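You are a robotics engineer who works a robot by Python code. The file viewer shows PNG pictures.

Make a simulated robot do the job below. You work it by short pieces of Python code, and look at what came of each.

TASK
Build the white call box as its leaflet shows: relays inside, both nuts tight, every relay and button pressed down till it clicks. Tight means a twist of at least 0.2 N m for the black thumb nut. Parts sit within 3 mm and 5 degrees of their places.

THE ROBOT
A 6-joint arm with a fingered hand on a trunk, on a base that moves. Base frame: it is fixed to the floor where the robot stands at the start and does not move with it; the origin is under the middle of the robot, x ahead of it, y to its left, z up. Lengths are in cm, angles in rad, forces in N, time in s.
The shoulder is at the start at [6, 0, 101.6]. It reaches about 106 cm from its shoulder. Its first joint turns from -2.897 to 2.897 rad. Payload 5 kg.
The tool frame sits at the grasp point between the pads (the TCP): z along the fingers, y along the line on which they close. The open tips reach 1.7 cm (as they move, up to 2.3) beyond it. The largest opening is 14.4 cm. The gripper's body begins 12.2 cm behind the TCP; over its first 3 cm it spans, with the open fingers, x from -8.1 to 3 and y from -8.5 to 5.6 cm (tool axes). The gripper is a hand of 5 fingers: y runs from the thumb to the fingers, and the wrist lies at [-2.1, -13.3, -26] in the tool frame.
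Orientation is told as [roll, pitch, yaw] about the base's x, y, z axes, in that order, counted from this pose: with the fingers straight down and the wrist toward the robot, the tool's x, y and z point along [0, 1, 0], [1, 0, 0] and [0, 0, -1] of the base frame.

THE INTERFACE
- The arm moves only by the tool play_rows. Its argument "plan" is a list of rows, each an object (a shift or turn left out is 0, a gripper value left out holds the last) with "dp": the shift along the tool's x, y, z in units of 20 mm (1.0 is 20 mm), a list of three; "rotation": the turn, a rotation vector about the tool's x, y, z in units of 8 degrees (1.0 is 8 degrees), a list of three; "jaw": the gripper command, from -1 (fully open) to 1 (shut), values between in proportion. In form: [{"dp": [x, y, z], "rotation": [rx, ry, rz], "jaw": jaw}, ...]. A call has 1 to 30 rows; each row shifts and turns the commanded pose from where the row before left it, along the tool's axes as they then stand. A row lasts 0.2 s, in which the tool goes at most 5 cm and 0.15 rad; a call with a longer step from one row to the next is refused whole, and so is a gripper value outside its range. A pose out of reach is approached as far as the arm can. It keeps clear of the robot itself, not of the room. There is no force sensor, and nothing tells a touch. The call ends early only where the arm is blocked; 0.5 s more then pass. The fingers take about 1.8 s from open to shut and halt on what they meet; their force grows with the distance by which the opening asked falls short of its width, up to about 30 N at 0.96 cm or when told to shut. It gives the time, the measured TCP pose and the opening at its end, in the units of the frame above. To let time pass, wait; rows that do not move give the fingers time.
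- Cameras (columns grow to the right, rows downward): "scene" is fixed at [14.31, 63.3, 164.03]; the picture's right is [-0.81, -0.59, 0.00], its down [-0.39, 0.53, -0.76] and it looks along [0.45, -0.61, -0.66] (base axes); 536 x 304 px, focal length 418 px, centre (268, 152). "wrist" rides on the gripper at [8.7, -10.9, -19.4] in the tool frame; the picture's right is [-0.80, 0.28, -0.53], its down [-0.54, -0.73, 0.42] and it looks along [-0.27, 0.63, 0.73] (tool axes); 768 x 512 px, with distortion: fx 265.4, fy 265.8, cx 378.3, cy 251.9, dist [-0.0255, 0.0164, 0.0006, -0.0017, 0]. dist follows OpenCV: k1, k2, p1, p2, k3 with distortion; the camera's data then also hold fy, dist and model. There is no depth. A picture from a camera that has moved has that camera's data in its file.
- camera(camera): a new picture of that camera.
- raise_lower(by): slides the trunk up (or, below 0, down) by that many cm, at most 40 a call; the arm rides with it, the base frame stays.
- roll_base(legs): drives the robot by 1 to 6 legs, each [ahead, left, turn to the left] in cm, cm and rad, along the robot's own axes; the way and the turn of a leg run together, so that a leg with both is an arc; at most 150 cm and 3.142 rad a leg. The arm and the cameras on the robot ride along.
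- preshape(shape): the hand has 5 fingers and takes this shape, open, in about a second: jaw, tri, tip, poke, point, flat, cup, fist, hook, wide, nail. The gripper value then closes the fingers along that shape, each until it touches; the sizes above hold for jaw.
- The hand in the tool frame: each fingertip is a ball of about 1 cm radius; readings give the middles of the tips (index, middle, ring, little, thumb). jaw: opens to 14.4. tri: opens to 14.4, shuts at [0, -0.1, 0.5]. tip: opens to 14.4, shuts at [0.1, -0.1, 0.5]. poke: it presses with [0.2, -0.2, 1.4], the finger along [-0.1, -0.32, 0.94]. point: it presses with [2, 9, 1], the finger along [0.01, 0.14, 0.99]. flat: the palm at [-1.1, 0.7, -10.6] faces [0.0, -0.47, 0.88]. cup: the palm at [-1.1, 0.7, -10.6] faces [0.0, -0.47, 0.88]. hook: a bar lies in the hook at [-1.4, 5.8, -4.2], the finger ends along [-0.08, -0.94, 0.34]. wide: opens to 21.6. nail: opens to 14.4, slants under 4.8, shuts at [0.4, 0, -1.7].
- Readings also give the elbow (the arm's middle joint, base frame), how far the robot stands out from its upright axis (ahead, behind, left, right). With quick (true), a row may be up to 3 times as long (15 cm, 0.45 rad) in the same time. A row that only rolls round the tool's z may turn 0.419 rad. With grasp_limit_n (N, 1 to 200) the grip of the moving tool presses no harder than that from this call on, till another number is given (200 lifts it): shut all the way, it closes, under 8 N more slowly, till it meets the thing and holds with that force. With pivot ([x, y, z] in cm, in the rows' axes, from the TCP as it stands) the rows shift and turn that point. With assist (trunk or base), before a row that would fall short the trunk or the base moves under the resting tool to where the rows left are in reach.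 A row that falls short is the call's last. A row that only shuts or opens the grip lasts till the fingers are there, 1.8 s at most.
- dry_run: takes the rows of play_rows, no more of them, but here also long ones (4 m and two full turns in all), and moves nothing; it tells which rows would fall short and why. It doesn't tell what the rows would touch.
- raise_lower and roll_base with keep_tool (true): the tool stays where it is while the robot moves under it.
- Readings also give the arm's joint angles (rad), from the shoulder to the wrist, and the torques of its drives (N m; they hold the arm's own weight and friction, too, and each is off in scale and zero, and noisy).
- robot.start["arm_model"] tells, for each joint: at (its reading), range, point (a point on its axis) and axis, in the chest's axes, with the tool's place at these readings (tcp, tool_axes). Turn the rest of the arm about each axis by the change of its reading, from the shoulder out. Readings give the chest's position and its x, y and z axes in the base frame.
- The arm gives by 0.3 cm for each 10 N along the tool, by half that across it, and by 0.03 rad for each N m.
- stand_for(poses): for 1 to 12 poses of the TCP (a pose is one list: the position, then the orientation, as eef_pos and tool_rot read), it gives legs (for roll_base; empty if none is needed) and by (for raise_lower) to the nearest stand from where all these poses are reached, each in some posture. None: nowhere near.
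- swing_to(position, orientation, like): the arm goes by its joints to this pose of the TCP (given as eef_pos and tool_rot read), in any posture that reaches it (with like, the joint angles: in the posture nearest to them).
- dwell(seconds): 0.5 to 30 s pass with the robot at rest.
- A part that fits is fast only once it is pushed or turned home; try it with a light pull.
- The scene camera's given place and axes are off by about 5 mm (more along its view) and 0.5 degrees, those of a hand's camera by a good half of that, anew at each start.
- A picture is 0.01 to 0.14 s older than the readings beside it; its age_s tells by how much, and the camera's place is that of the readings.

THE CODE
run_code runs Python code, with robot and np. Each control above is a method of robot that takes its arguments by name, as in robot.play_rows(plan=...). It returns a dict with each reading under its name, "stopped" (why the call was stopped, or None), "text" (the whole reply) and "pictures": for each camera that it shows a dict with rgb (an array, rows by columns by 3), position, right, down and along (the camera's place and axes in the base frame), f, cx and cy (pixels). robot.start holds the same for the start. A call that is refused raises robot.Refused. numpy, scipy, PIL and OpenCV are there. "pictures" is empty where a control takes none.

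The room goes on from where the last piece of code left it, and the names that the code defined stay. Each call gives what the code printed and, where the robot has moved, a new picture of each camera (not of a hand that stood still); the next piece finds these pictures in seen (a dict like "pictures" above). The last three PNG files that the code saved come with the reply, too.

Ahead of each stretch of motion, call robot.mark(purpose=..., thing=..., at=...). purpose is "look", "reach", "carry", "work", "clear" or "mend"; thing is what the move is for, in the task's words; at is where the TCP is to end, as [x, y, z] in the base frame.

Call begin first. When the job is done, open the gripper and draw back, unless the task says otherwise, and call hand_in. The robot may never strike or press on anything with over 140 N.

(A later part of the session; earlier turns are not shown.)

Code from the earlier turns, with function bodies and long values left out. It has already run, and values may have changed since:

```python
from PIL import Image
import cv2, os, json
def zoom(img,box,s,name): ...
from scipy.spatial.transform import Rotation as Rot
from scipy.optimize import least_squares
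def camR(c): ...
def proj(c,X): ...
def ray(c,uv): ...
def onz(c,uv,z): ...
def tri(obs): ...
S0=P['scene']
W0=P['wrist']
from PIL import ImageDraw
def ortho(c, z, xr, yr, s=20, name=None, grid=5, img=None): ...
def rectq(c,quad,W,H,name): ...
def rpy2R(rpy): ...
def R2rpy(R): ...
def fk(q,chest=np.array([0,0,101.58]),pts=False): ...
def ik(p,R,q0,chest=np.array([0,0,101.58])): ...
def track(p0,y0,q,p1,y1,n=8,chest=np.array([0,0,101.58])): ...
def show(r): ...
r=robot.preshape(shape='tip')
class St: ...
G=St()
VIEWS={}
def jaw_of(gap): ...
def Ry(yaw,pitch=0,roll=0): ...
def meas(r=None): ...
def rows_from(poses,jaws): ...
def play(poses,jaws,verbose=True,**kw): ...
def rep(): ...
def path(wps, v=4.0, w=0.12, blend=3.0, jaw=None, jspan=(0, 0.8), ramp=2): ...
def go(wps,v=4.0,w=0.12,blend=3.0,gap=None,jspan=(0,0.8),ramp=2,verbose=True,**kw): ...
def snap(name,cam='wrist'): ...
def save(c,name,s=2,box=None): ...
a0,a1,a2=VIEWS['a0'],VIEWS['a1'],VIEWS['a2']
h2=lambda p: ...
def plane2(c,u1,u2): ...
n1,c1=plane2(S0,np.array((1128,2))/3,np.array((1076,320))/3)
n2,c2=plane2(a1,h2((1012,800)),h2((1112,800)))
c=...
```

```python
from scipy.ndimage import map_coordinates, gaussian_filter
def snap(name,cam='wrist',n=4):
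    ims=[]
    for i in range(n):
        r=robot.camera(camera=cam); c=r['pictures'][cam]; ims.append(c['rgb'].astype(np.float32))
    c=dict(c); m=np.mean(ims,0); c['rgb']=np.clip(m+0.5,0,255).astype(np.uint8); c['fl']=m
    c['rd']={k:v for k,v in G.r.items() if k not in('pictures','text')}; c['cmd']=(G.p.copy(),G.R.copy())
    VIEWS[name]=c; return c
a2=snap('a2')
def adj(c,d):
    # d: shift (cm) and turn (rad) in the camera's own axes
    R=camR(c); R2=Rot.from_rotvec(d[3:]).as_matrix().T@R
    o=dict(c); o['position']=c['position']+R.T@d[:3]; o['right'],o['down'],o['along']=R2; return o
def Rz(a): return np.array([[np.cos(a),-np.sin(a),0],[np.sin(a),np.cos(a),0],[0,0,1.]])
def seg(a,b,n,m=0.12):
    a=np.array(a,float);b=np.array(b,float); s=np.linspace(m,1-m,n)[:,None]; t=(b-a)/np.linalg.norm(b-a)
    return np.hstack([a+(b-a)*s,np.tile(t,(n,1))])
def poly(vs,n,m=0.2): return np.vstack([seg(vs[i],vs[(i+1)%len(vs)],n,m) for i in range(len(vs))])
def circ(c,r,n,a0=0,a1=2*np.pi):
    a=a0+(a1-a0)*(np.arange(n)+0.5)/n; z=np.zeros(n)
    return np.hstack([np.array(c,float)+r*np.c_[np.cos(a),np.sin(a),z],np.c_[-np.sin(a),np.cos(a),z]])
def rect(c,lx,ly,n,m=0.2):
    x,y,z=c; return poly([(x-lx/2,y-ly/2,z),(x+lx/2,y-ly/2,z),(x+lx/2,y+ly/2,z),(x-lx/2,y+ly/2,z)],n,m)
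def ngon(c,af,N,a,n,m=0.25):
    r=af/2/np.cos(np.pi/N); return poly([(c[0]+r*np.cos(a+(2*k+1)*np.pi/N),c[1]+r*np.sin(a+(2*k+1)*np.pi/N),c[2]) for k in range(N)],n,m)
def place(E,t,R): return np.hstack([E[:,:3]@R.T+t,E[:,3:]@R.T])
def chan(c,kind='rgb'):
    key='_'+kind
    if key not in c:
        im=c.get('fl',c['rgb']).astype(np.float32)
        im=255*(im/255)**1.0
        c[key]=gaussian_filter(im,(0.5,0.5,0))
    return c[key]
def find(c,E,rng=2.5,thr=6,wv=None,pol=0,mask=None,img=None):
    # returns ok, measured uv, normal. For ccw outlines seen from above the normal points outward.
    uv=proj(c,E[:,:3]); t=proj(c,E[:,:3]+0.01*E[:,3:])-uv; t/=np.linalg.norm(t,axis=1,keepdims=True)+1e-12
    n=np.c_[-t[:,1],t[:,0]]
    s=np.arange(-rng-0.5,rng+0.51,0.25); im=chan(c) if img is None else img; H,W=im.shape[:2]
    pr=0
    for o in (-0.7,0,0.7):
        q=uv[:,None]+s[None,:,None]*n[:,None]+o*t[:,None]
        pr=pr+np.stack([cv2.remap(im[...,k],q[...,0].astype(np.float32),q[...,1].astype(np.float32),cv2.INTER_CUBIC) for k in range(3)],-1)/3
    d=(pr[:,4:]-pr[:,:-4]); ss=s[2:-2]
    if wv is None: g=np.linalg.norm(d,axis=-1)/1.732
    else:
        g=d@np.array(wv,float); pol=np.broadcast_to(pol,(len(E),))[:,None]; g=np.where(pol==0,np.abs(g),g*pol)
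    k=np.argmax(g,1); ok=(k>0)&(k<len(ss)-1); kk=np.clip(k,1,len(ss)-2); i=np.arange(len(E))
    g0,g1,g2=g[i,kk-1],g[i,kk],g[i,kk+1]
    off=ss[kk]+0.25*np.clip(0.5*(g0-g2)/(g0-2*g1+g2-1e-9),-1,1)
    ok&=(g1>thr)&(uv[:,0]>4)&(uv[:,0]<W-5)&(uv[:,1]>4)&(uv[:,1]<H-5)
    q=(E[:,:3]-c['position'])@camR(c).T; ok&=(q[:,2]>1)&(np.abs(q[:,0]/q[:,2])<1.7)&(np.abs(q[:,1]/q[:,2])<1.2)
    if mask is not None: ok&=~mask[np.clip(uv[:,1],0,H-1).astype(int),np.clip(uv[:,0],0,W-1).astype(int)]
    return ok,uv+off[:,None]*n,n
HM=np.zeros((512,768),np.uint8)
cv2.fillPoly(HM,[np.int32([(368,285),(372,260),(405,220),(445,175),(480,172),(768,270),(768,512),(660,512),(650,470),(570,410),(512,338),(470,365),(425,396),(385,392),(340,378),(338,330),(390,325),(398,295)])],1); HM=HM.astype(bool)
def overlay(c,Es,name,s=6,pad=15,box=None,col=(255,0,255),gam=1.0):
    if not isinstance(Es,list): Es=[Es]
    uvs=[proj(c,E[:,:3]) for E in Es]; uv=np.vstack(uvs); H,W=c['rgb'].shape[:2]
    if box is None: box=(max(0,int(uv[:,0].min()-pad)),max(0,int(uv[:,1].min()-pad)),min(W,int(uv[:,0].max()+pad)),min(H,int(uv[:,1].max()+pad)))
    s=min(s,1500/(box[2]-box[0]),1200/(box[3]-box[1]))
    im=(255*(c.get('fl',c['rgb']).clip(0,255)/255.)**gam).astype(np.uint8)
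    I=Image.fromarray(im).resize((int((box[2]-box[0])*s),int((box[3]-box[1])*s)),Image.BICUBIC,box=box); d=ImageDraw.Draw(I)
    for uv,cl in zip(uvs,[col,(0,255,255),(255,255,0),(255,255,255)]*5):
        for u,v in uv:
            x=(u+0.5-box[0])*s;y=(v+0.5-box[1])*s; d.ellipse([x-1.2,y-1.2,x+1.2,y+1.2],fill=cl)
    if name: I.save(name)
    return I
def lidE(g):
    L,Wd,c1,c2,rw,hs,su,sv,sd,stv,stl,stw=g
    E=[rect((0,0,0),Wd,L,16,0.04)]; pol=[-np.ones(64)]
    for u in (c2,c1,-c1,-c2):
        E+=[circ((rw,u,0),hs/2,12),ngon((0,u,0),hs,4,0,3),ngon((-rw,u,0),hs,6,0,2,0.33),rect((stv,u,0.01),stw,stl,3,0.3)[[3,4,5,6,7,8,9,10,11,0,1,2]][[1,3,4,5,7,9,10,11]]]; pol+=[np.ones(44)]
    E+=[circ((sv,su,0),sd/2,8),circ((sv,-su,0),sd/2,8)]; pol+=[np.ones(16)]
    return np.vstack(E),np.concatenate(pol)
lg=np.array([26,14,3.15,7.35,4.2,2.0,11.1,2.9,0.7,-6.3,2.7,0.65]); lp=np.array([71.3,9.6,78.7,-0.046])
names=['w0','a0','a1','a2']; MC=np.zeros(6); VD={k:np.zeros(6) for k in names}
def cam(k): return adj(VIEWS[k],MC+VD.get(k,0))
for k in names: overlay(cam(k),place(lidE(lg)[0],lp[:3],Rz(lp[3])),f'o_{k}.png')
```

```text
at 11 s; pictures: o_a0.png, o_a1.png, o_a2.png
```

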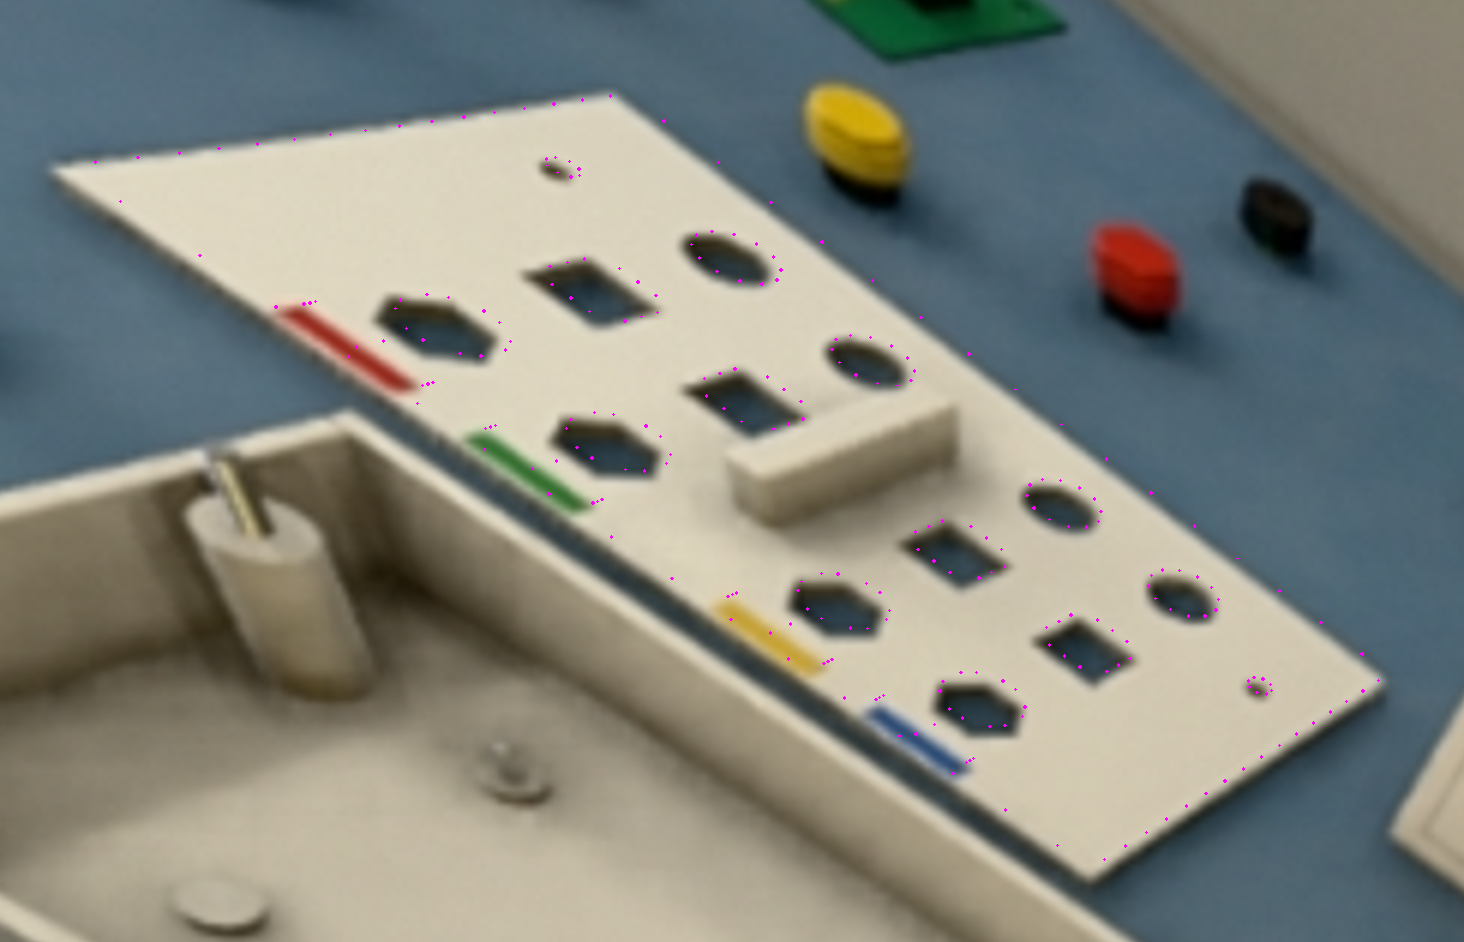

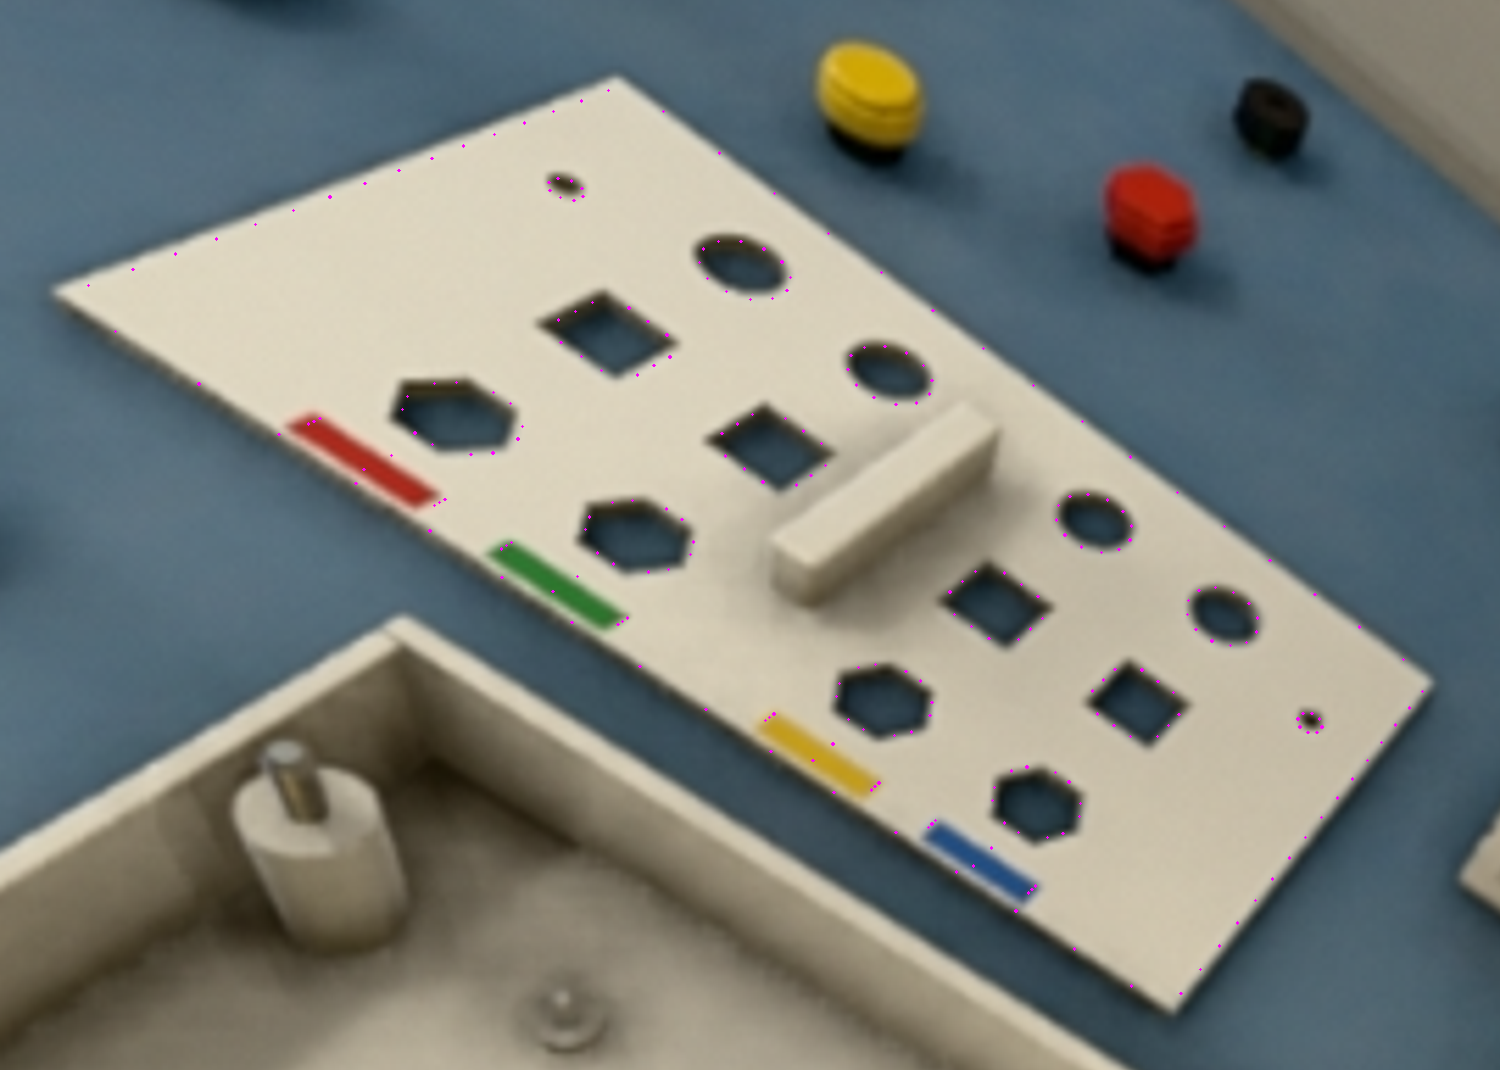

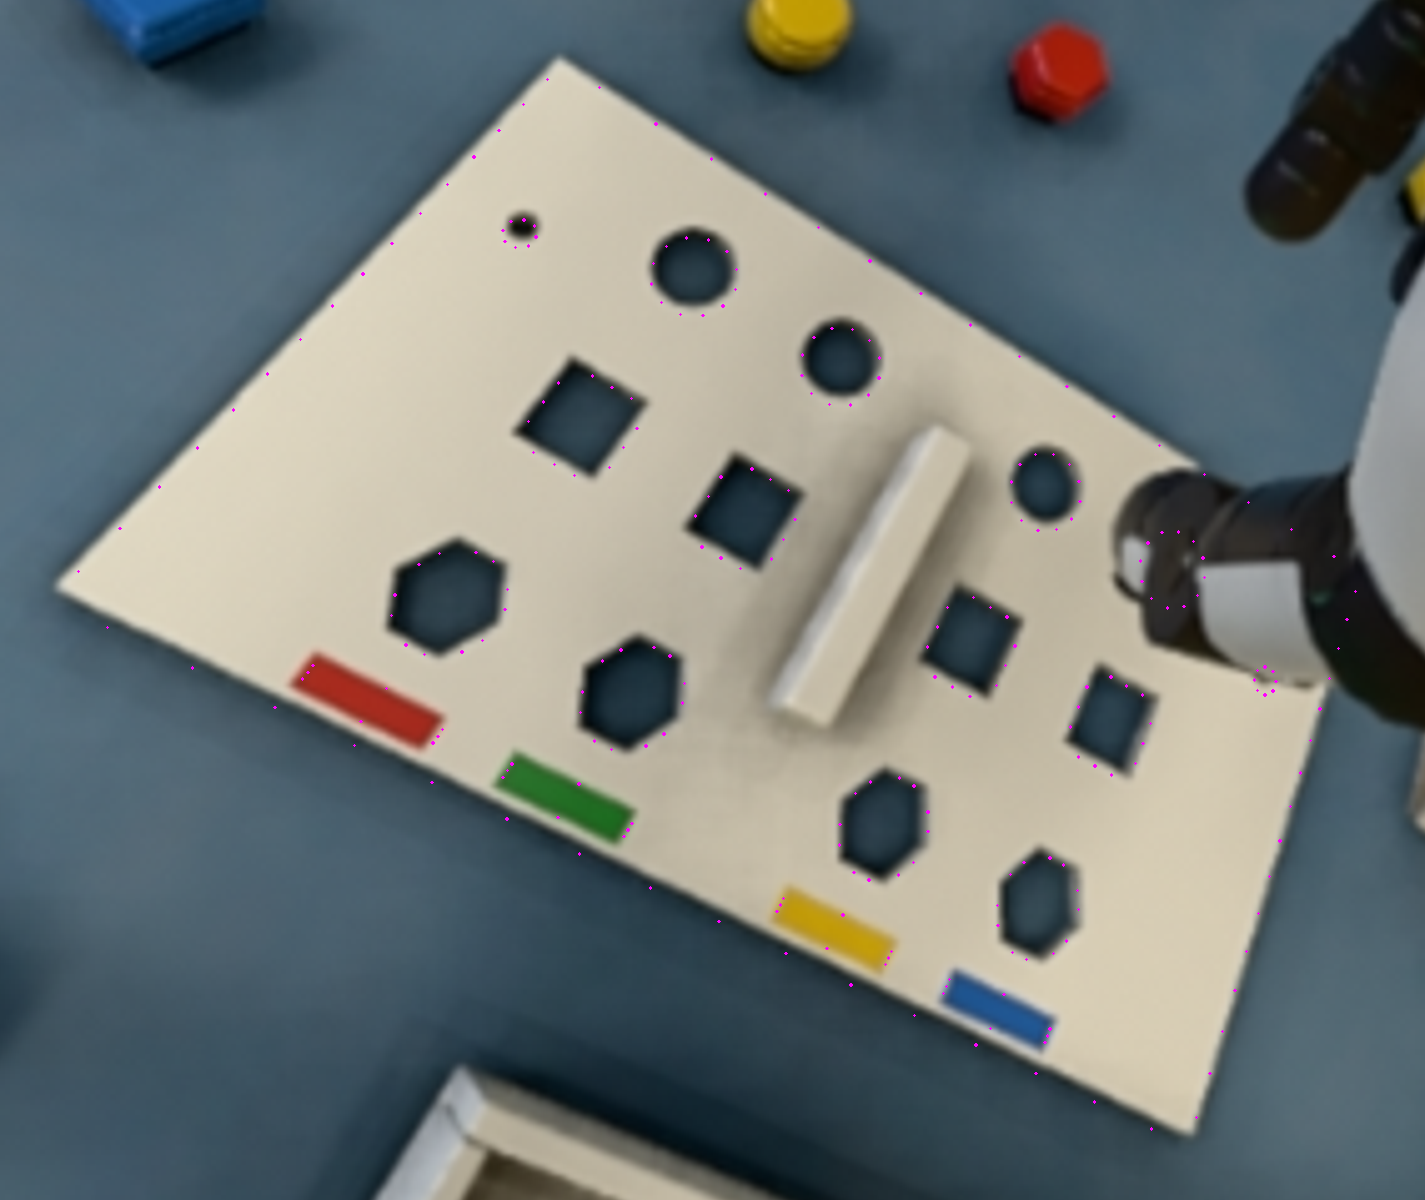

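```python
def lidE(g):
    L,Wd,c1,c2,rw,hs,su,sv,sd,stv,stl,stw=g
    E=[rect((0,0,0),Wd,L,16,0.04)]; pol=[-np.ones(64)]
    for u in (c2,c1,-c1,-c2):
        E+=[circ((rw,u,0),hs/2,12),ngon((0,u,0),hs,4,0,3,0.3),ngon((-rw,u,0),hs,6,0,2,0.35),rect((stv,u,0.01),stw,stl,3,0.3)[[1,3,4,5,7,9,10,11]]]; pol+=[np.ones(44)]
    E+=[circ((sv,su,0),sd/2,8),circ((sv,-su,0),sd/2,8)]; pol+=[np.ones(16)]
    return np.vstack(E),np.concatenate(pol)
PAR=dict(lp=lp.copy(),lg=lg.copy(),bp=np.array([53.6,-0.6,82.0,-0.046]),bg=np.array([26.,14.,0.4]),pp=np.array([93.15,29.6,78.6,-0.046]),pg=np.array([15.4,8.2]),MC=np.zeros(6))
LUM=(0.33,0.33,0.33)
def m_lid(P):
    E,pol=lidE(P['lg']); return place(E,P['lp'][:3],Rz(P['lp'][3])),pol,LUM
def m_box(P):
    L,Wd,t=P['bg']; E=np.vstack([rect((0,0,0),Wd,L,20,0.05),rect((0,0,0),Wd-2*t,L-2*t,20,0.05)])
    return place(E,P['bp'][:3],Rz(P['bp'][3])),np.r_[-np.ones(80),np.ones(80)],LUM
def m_pcb(P):
    L,Wd=P['pg']; return place(rect((0,0,0),Wd,L,12,0.08),P['pp'][:3],Rz(P['pp'][3])),np.ones(48),(0.5,-0.5,0.7)
SIG=np.array([0.05,0.05,0.05,0.0015,0.0015,0.0015])
def cam(k,P=None):
    P=P or PAR; return adj(VIEWS[k],P['MC']+P.get('v_'+k,0))
def BA(items,free,rngs=(4,2.5,1.5),prior={},sig=0.5,extra=None,verbose=True):
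    # items: list of (view, model, mask)
    for k in free:
        if k.startswith('v_') and k not in PAR: PAR[k]=np.zeros(6)
    sizes=[len(PAR[k]) for k in free]; offs=np.r_[0,np.cumsum(sizes)]
    def unpack(x):
        P=dict(PAR)
        for k,a,b in zip(free,offs[:-1],offs[1:]): P[k]=x[a:b]
        return P
    for rng in rngs:
        obs=[]
        for v,m,mask in items:
            E,pol,wv=m(PAR); ok,uv,n=find(cam(v),E,rng,wv=wv,pol=pol,mask=mask); obs.append((ok,uv[ok],n[ok]))
        def f(x,parts=False):
            P=unpack(x); res=[]; cache={}; cc={}
            for (v,m,mask),(ok,uv,n) in zip(items,obs):
                if m not in cache: cache[m]=m(P)[0]
                if v not in cc: cc[v]=cam(v,P)
                res.append(((proj(cc[v],cache[m][ok,:3])-uv)*n).sum(1))
            if parts: return res
            r=np.concatenate(res)/sig; r=np.sign(r)*np.sqrt(np.log1p(r*r)); pr=[r]
            for k in free:
                if k in prior: pr.append((P[k]-prior[k][0])/prior[k][1])
                elif k.startswith('v_'): pr.append(P[k]/SIG)
                elif k=='MC': pr.append(P[k]/np.array([.25,.25,.25,.005,.005,.005]))
            if extra: pr.append(extra(P))
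            return np.concatenate(pr)
        s=least_squares(f,np.concatenate([PAR[k] for k in free]),x_scale='jac',max_nfev=25)
        PAR.update({k:v.copy() for k,v in unpack(s.x).items() if k in free})
    if verbose:
        sd=np.sqrt(np.diag(np.linalg.pinv(s.jac.T@s.jac)))
        print(' | '.join(f'{v}/{m.__name__} n{len(r)} mad{np.median(np.abs(r)) if len(r) else 0:.2f}' for (v,m,_),r in zip(items,f(s.x,True))))
        for k,a,b in zip(free,offs[:-1],offs[1:]): print(k,np.array2string(PAR[k],precision=4),'sd',np.array2string(sd[a:b],precision=3) if not k.startswith('v_') else '')
    return s
items=[(k,m_lid,HM) for k in ('a1','a2')]+[('a1',m_box,HM),('a2',m_pcb,HM),('a1',m_pcb,HM)]
BA(items,['lp','lg','bp','bg','pp','pg','MC','v_a1','v_a2'],(4,2.5))
items+=[(k,m,HM) for k in ('a0','w0') for m in (m_lid,m_box)]+[('a2',m_box,HM)]
BA(items,['lp','lg','bp','bg','pp','pg','MC','v_a1','v_a2','v_a0','v_w0'],(3,2,1.5,1.5))
for k in ('a0','a1','a2'): overlay(cam(k),[m_lid(PAR)[0],m_box(PAR)[0],m_pcb(PAR)[0]],f'o_{k}.png',box=(0,0,380,480))
```

```text
code11:51: RuntimeWarning: invalid value encountered in sqrt
  sd=np.sqrt(np.diag(np.linalg.pinv(s.jac.T@s.jac)))
a1/m_lid n256 mad0.07 | a2/m_lid n216 mad0.09 | a1/m_box n0 mad0.00 | a2/m_pcb n48 mad0.09 | a1/m_pcb n35 mad0.06
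lp [71.4305  9.5349 78.3013 -0.0483] sd [0.278 0.263 0.281 0.003]
lg [26.4872 14.0843  3.2041  7.5067  4.3069  1.9946 11.2134  2.9965  0.5933 -6.4943  2.7641  0.6454] sd [0.091 0.056 0.013 0.026 0.018 0.011 0.043 0.025 0.03  0.026 0.031 0.016]
bp [-81789.4442  64910.0448 163548.0617 105919.1841] sd [ 0.  0. nan nan]
bg [-150352.2943 -348213.5551 -168530.4588] sd [ 0. nan nan]
pp [93.9918 29.9106 77.6883 -0.0506] sd [0.35  0.31  0.306 0.005]
pg [16.1089  8.6553] sd [0.095 0.067]
MC [ 0.0009 -0.0004 -0.0001 -0.0046  0.001   0.0012] sd [0.25  0.25  0.25  0.002 0.002 0.002]
v_a1 [ 0.0041  0.0025  0.0173 -0.0012  0.0006 -0.0008] sd 
v_a2 [-0.0041 -0.0025 -0.0173  0.0008 -0.0005  0.0009] sd 
a1/m_lid n256 mad0.08 | a2/m_lid n216 mad0.10 | a1/m_box n5 mad0.85 | a2/m_pcb n48 mad0.10 | a1/m_pcb n35 mad0.06 | a0/m_lid n256 mad0.09 | a0/m_box n4 mad0.60 | w0/m_lid n244 mad0.10 | w0/m_box n9 mad0.72 | a2/m_box n0 mad0.00
lp [71.4494  9.5209 78.3576 -0.05  ] sd [0.26  0.258 0.258 0.002]
lg [26.4465 14.0746  3.1987  7.4932  4.3001  1.979  11.1917  2.9936  0.5984 -6.4819  2.774   0.6316] sd [0.043 0.029 0.008 0.013 0.01  0.008 0.024 0.02  0.024 0.014 0.026 0.015]
bp [ 9.7702e+08 -4.1058e+09 -2.0629e+09  1.1467e+09] sd [0.    0.    0.    1.598]
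bg [ 8.7371e+09 -6.6757e+09 -9.5350e+08] sd [0. 0. 0.]
pp [94.0131 29.8295 77.7726 -0.0525] sd [0.295 0.278 0.272 0.004]
pg [16.0871  8.6547] sd [0.063 0.05 ]
MC [ 0.0017 -0.0028  0.002  -0.0038  0.0022  0.0034] sd [0.25  0.25  0.25  0.001 0.001 0.001]
v_a1 [-0.0315 -0.0008  0.0349 -0.002   0.0001 -0.0014] sd 
v_a2 [ 0.0024  0.0164 -0.0119  0.0002 -0.0004  0.0004] sd 
v_a0 [ 0.014  -0.0125 -0.0062  0.0003  0.0005  0.0012] sd 
v_w0 [ 0.0151 -0.0032 -0.0167  0.0011 -0.      0.0002] sd
at 11 s; pictures: o_a0.png, o_a1.png, o_a2.png
```

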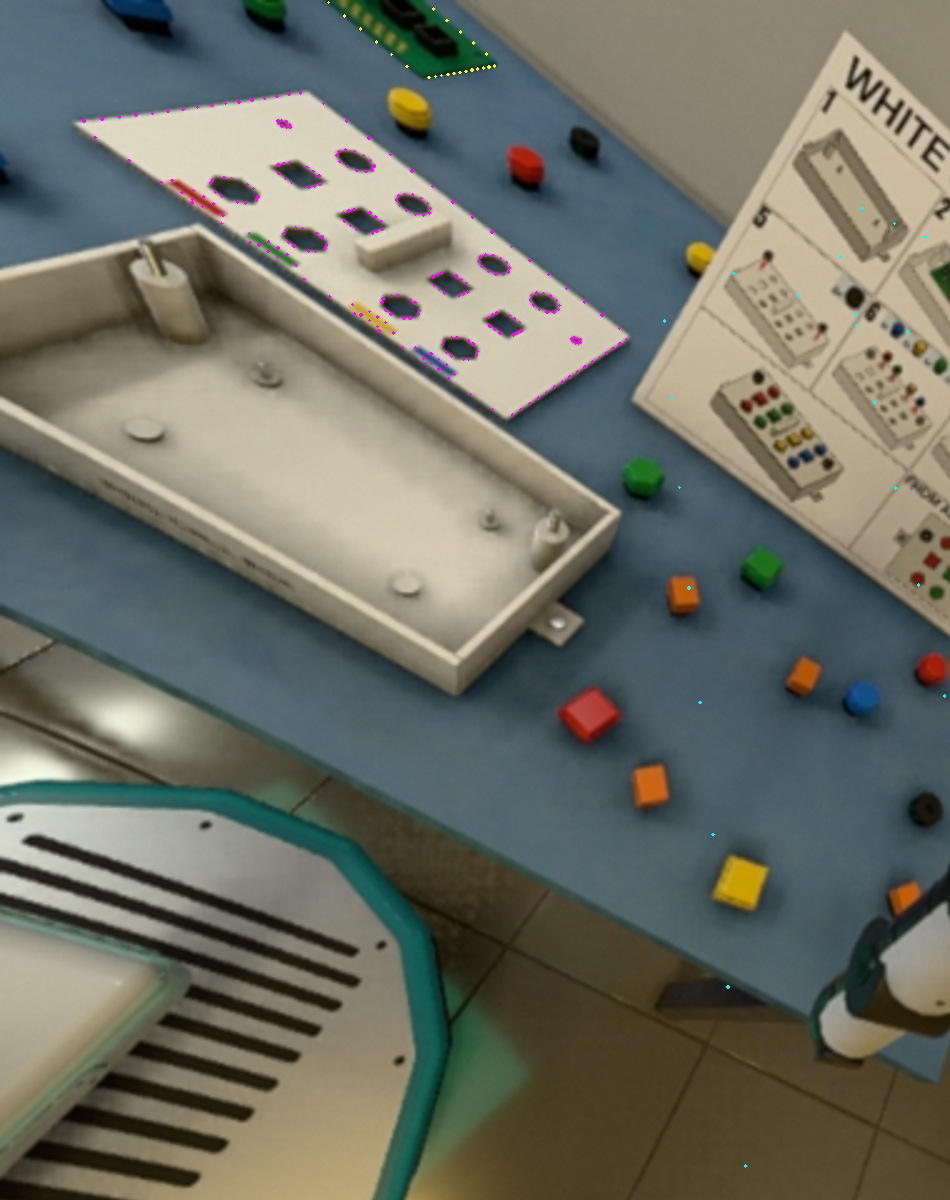

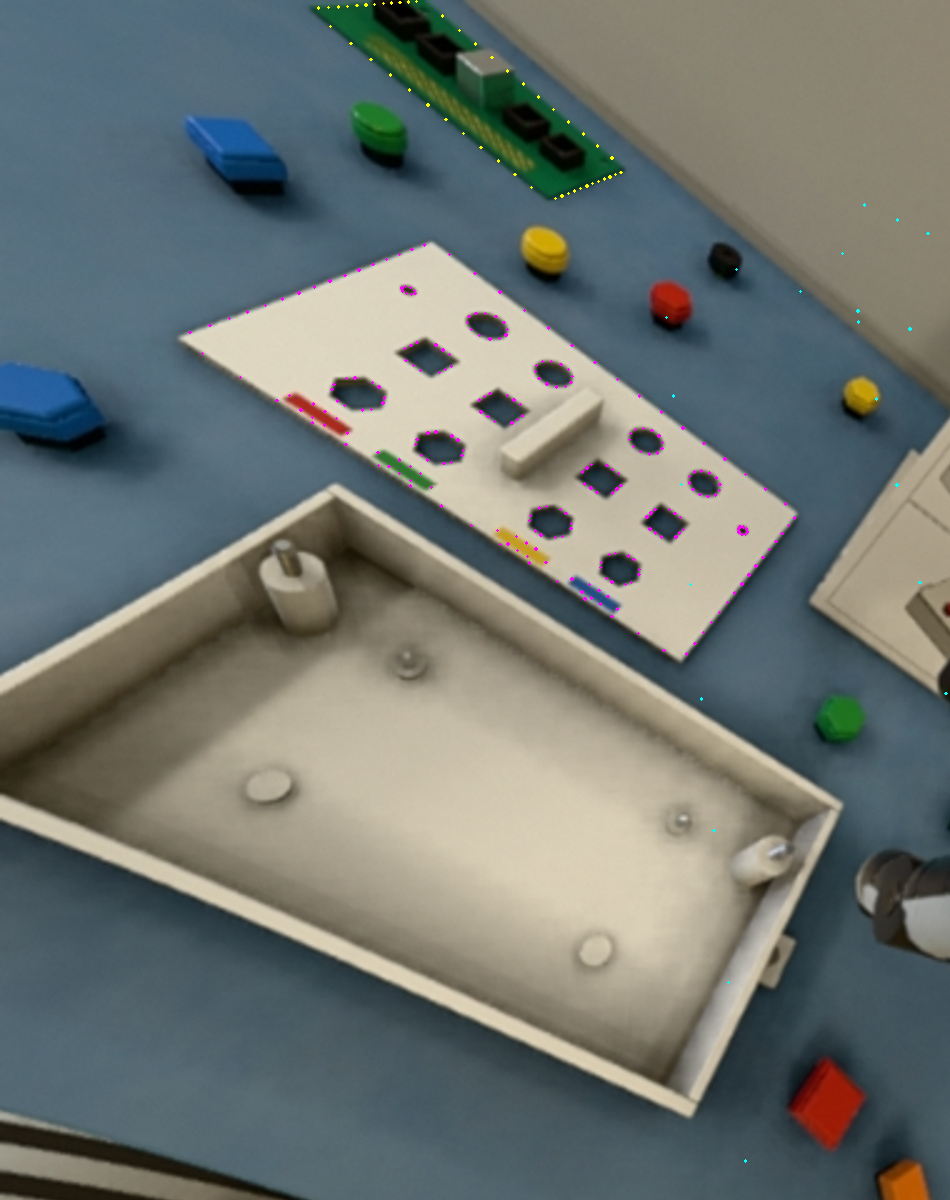

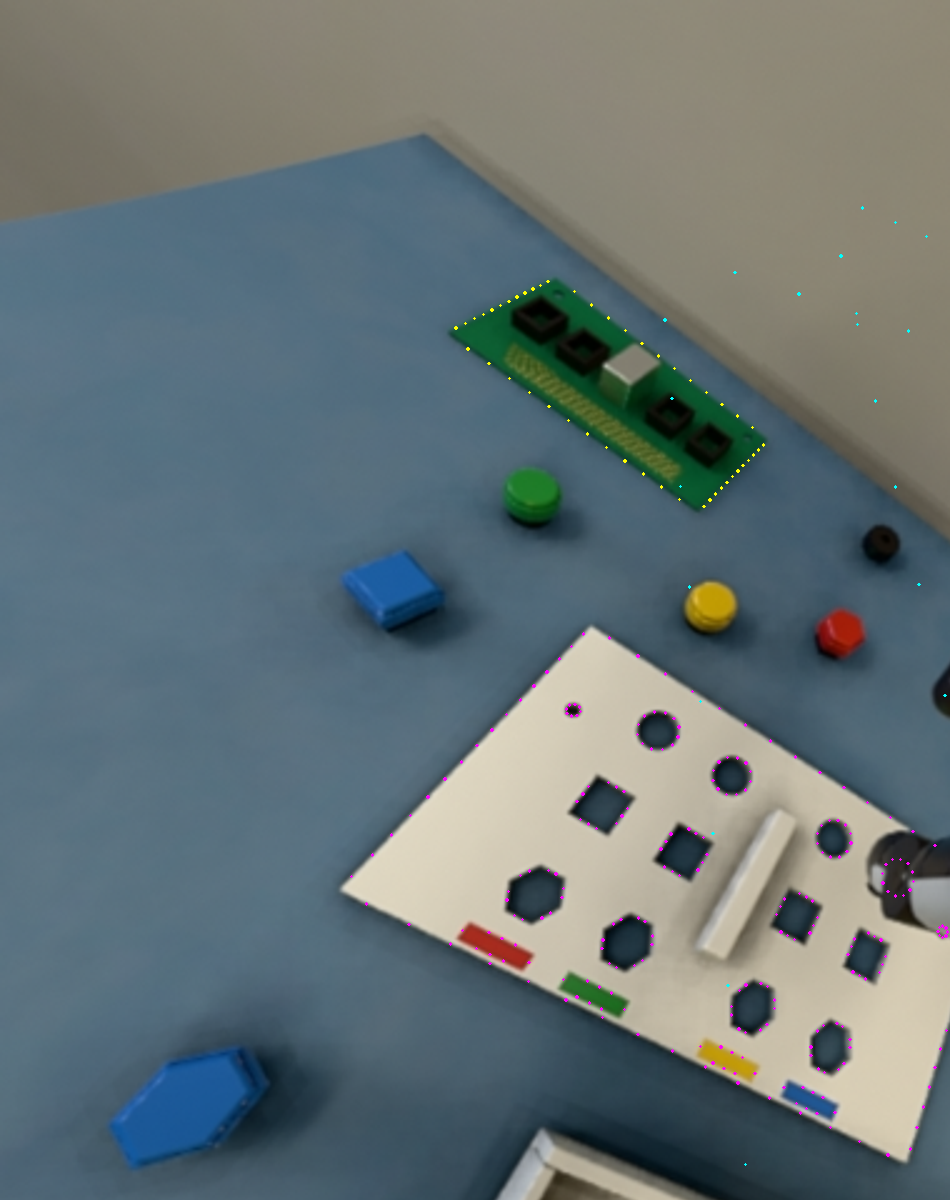

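```python
PAR['lg']=np.array([26.44,14.06,3.2,7.5,4.3,1.98,11.2,3.0,0.6,-6.49,2.77,0.63])
for k,(u,v,w) in {'fl':((335,484),(196,226),(465,207)),'fr':((843,804),(621,513),(950,568)),'nr':((694,1117),(459,668),(771,716))}.items():
    print(k,*tri([(cam('a1'),np.array(u)/2.5-.5),(cam('a0'),np.array(v)/2.5-.5),(cam('w0'),np.array(w)/3.5-.5)]))
PAR['bp']=np.array([53.45,-0.7,82.0,-0.05]); PAR['bg']=np.array([26.44,14.06,0.45])
X=[tri([(cam('a1'),np.array(u)/2.5-.5),(cam('a0'),np.array(v)/2.5-.5)])[0] for u,v in (((335,484),(196,226)),((694,1117),(459,668)))]
PAR['bp'][:3]=np.mean(X,0); print(PAR['bp'])
pri={'bg':(np.array([26.44,14.06,0.45]),np.array([.05,.05,.1])),'bp':(PAR['bp'].copy(),np.array([1,1,1,.05]))}
BA(items,['lp','bp','bg','pp','pg','MC','v_a1','v_a2','v_a0','v_w0'],(3,2,1.5,1.5),prior=pri,extra=lambda P:np.array([(P['lp'][2]-P['pp'][2]-0.25)/0.1]))
overlay(cam('a1'),[m_box(PAR)[0]],'s.png',box=(0,180,350,460))
overlay(cam('a2'),[m_pcb(PAR)[0]],'w.png',s=12)
overlay(cam('a0'),[m_box(PAR)[0]],'w2.png',s=6,box=(0,80,260,290));
```

```text
fl [60.671 12.096 82.558] [array([0.5, 0.5]), array([ 1. , -0.3]), array([-1.1, -0.3])]
fr [ 59.407 -14.052  82.561] [array([-0.1,  0.1]), array([-0.4, -0.3]), array([0.4, 0.2])]
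nr [ 45.52  -13.461  82.728] [array([-0.4,  0.5]), array([-1.1, -1. ]), array([1.2, 0.8])]
[53.177 -0.612 82.345 -0.05 ]
a1/m_lid n256 mad0.08 | a2/m_lid n216 mad0.11 | a1/m_box n143 mad0.08 | a2/m_pcb n48 mad0.10 | a1/m_pcb n35 mad0.13 | a0/m_lid n256 mad0.10 | a0/m_box n134 mad0.10 | w0/m_lid n244 mad0.12 | w0/m_box n155 mad0.09 | a2/m_box n20 mad0.23
lp [71.4747  9.5402 78.3471 -0.0498] sd [0.248 0.249 0.246 0.002]
bp [53.1586 -0.5927 82.5194 -0.0487] sd [0.246 0.245 0.245 0.001]
bg [26.362  13.9922  0.4865] sd [0.018 0.013 0.006]
pp [93.9291 29.7998 77.8685 -0.052 ] sd [0.263 0.259 0.254 0.004]
pg [16.0544  8.6276] sd [0.042 0.043]
MC [-0.0017 -0.0033  0.0125 -0.0034  0.0023  0.0034] sd [0.243 0.243 0.243 0.001 0.001 0.001]
v_a1 [-0.0412  0.0001  0.0505 -0.0017 -0.     -0.0012] sd 
v_a2 [-0.0092 -0.006   0.0006 -0.0001 -0.0005  0.0003] sd 
v_a0 [-0.0029  0.0081 -0.0292  0.0002  0.0008  0.0015] sd 
v_w0 [ 0.0532 -0.0024 -0.0214  0.0012 -0.0001 -0.0003] sd
at 11 s; pictures: s.png, w.png, w2.png
```

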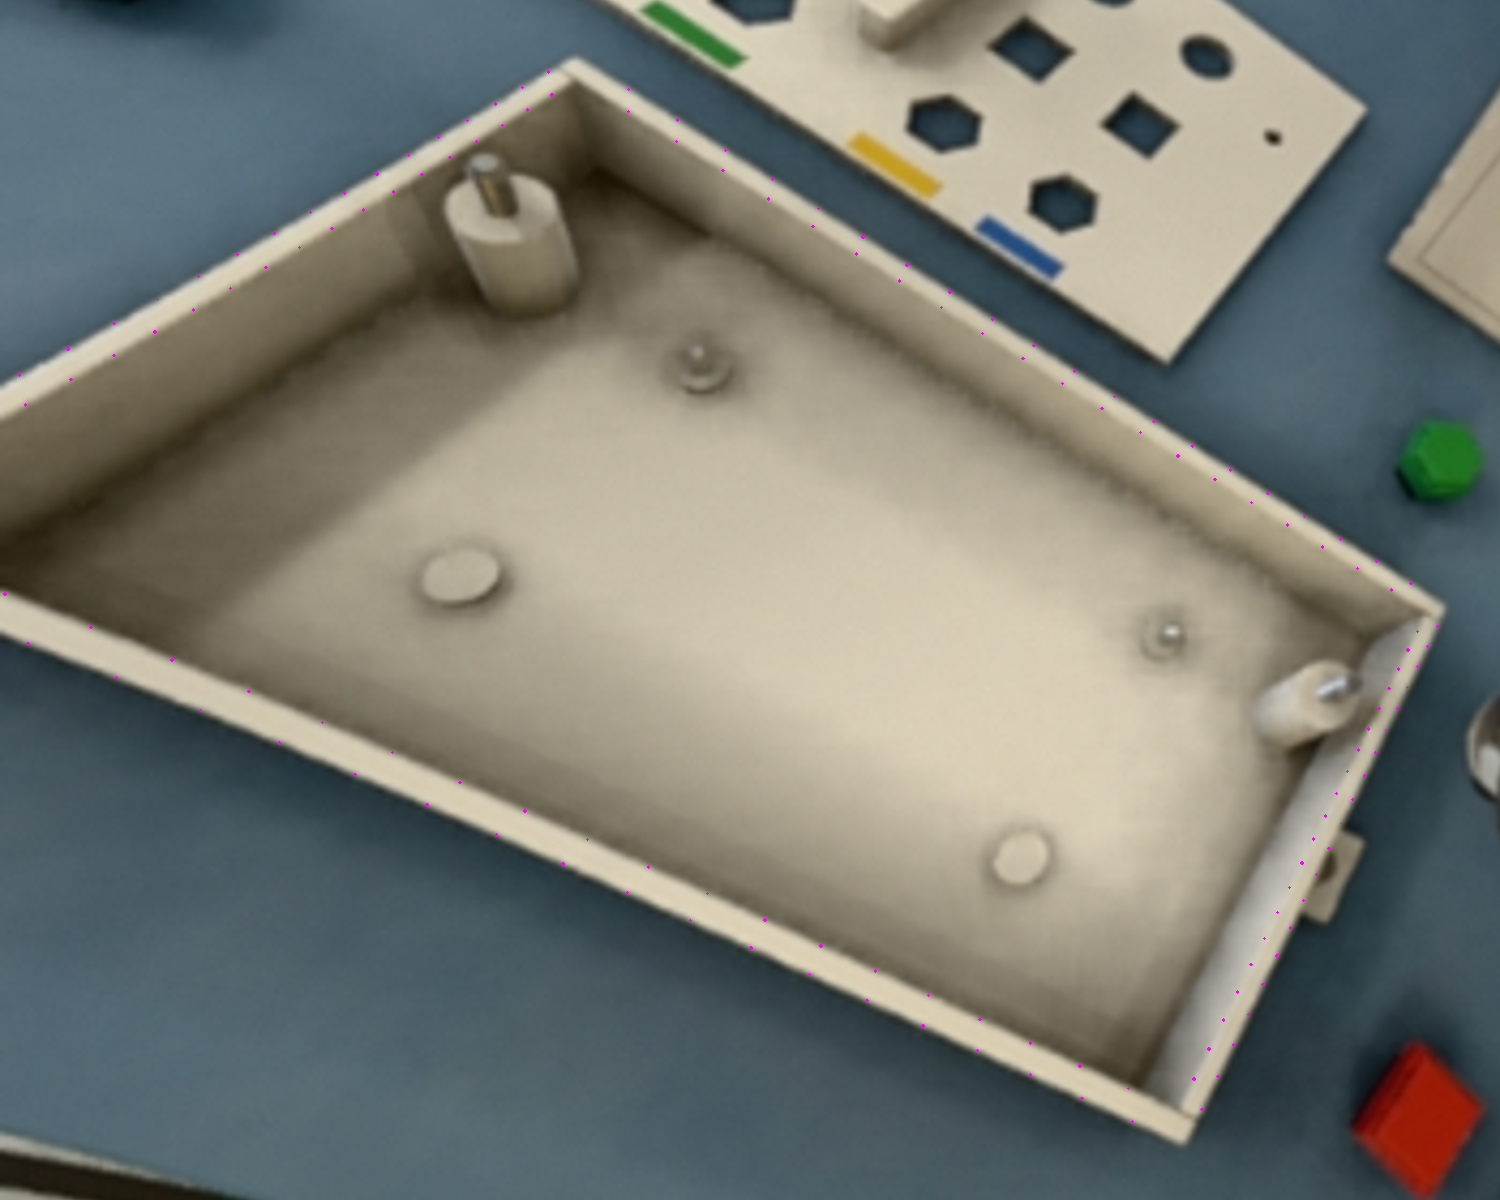

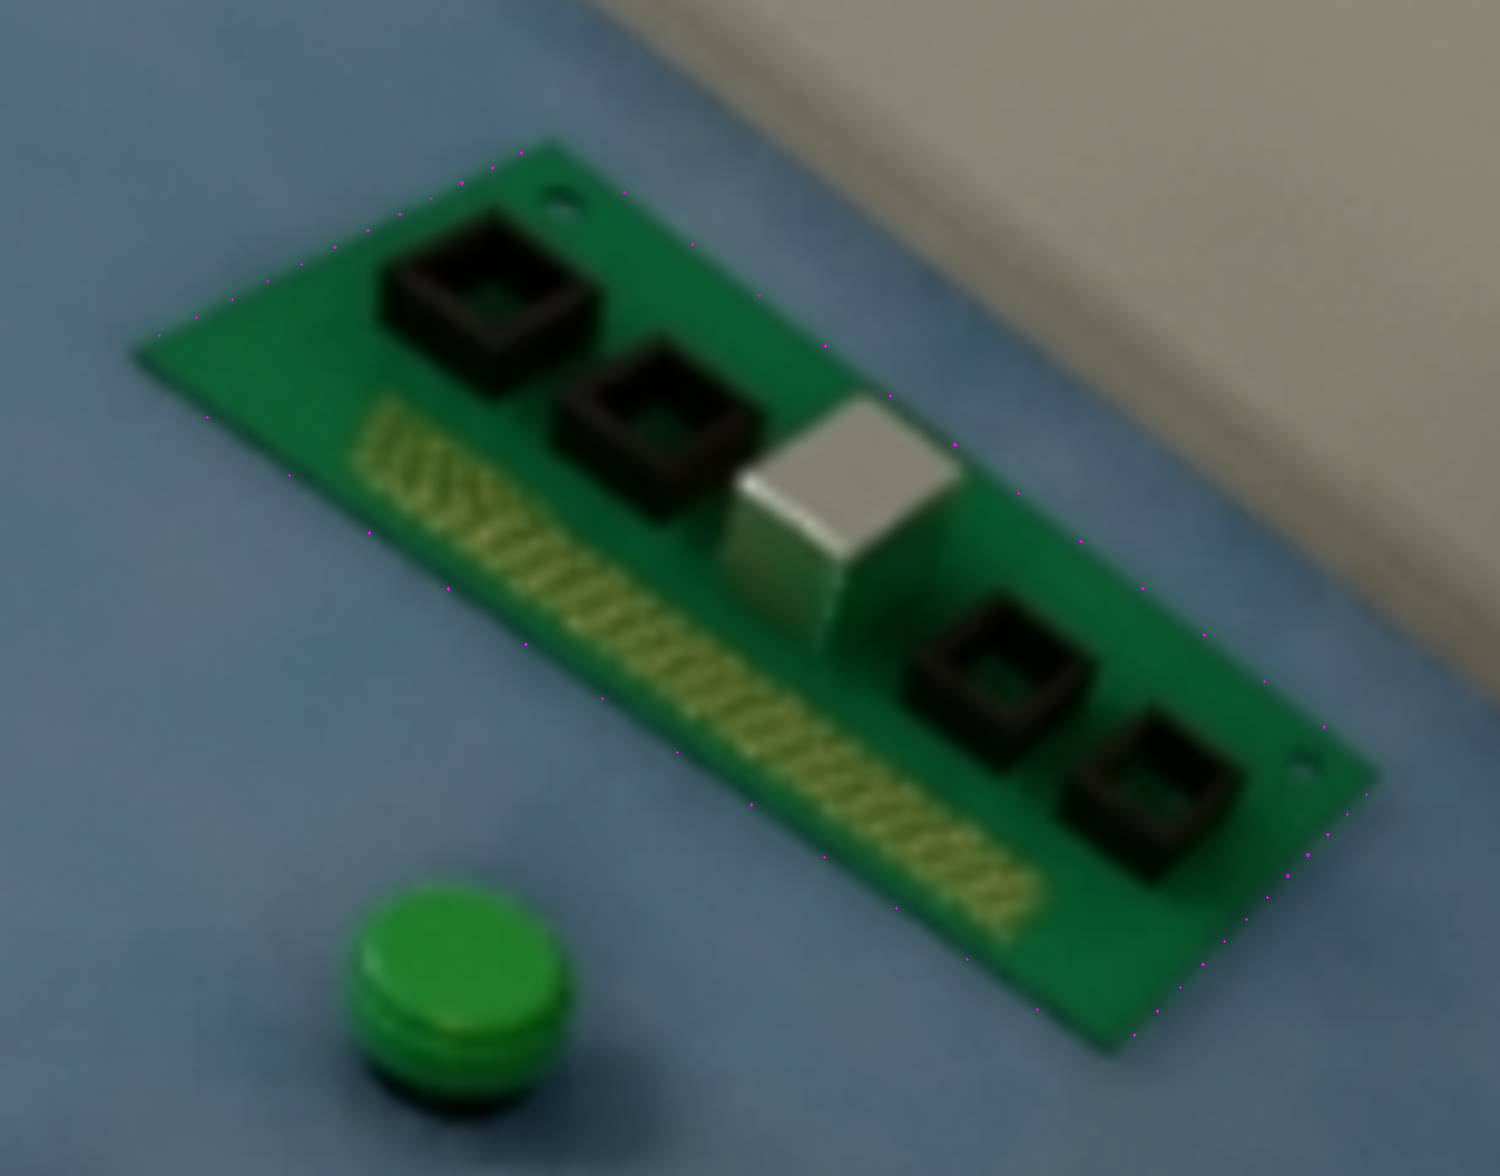

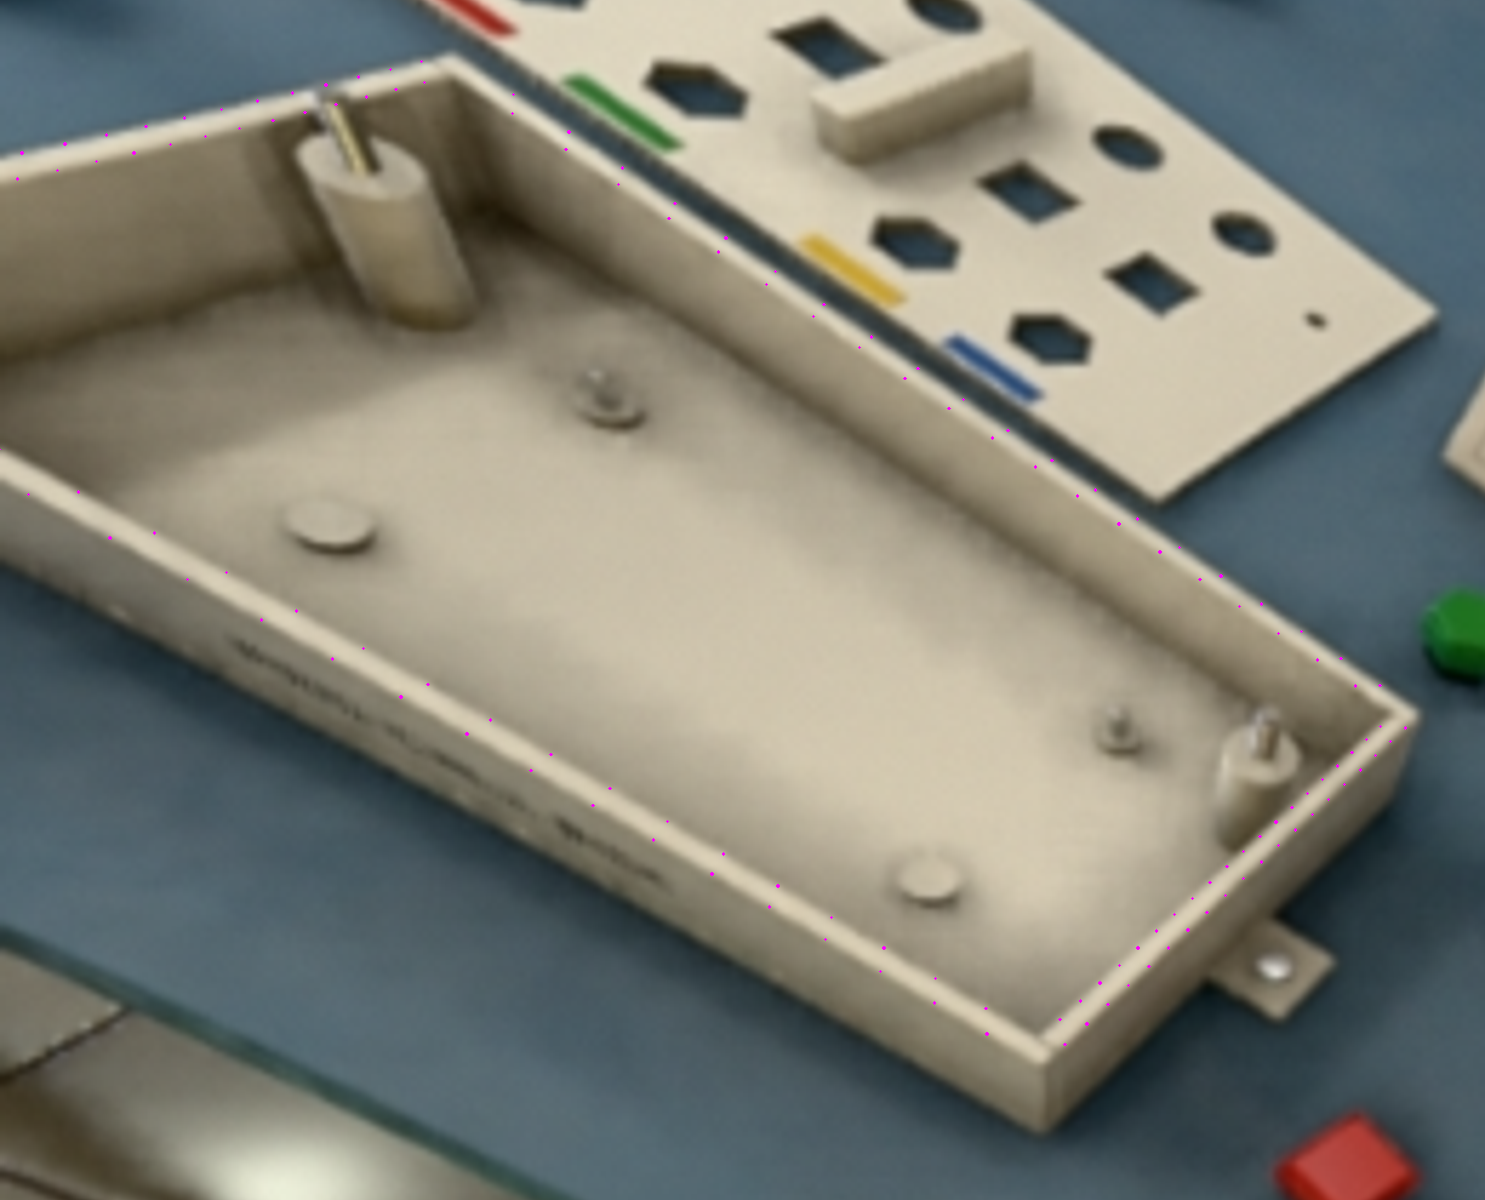

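```python
def tobox(X): return Rz(PAR['bp'][3]).T@(X-PAR['bp'][:3])
def frombox(x): return Rz(PAR['bp'][3])@np.array(x,float)+PAR['bp'][:3]
z1=lambda p:np.array(p)/(1500/350)+(0,180)-.5
z0=lambda p:np.array(p)/(1200/210)+(0,80)-.5
for k,(u,v) in {'padL':((460,575),(330,522)),'padR':((1022,858),(930,878)),'pinLtop':((698,352),(597,378)),'pinRtop':((1172,634),(1120,712)),'pinLpad':((705,370),(610,402)),'studLtop':((484,165),(322,103)),'studRtop':((1347,683),(1267,715)),'postL':((501,207),(362,166)),'postR':((1325,695),(1261,753))}.items():
    X,e=tri([(cam('a1'),z1(u)),(cam('a0'),z0(v))]); print(k,tobox(X),e)
print('box bottom corner', [ (z,tobox(onz(cam('a0'),z0((1043,1135)),z))) for z in (77.8,78.0,78.2)])
def pcbE(g):
    # block top, sockets tops, holes
    bx,bw,bl,bh,sx,s1,s2,so,sh,hx,hy=g
    E=[rect((bx,0,bh),bl,bw,4)]
    for u in (s2,s1,-s1,-s2): E.append(rect((sx,u,sh),so,so,3))
    E+=[circ((hx,hy,0),0.3,8),circ((hx,-hy,0),0.3,8)]
    return np.vstack(E)
PAR['pg2']=np.array([0,1.8,2.6,2.2,0,2.9,5.7,2.2,0.8,3.3,7.0])
E=place(pcbE(PAR['pg2']),PAR['pp'][:3],Rz(PAR['pp'][3]))
overlay(cam('a2'),[E],'w.png',s=12,gam=0.7); overlay(cam('a1'),[E],'w2.png',s=12,gam=0.7);
```

```text
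padL [-3.182  6.978 -3.718] [array([ 0.2, -0.1]), array([-0.2, -0. ])]
padR [-3.19  -6.991 -3.723] [array([-0.,  0.]), array([ 0., -0.])]
pinLtop [ 3.274  7.121 -3.037] [array([-0.4,  0.1]), array([ 0.4, -0. ])]
pinRtop [ 3.136 -7.007 -2.705] [array([ 0.2, -0.2]), array([-0.2,  0.1])]
pinLpad [ 3.142  6.824 -3.544] [array([-0.2,  0.1]), array([ 0.2, -0. ])]
studLtop [ 3.117 11.526  1.359] [array([-1.1,  0.2]), array([1. , 0.1])]
studRtop [  2.964 -11.109   1.875] [array([ 0.2, -0.2]), array([-0.2,  0.1])]
postL [ 3.022 11.233 -0.019] [array([ 0., -0.]), array([-0., -0.])]
postR [  2.964 -11.143   0.062] [array([ 0.1, -0.1]), array([-0.1,  0.1])]
box bottom corner [(77.8, array([ -6.958, -13.138,  -4.719])), (78.0, array([ -7.015, -13.187,  -4.519])), (78.2, array([ -7.072, -13.236,  -4.319]))]
at 11 s; pictures: w.png, w2.png
```

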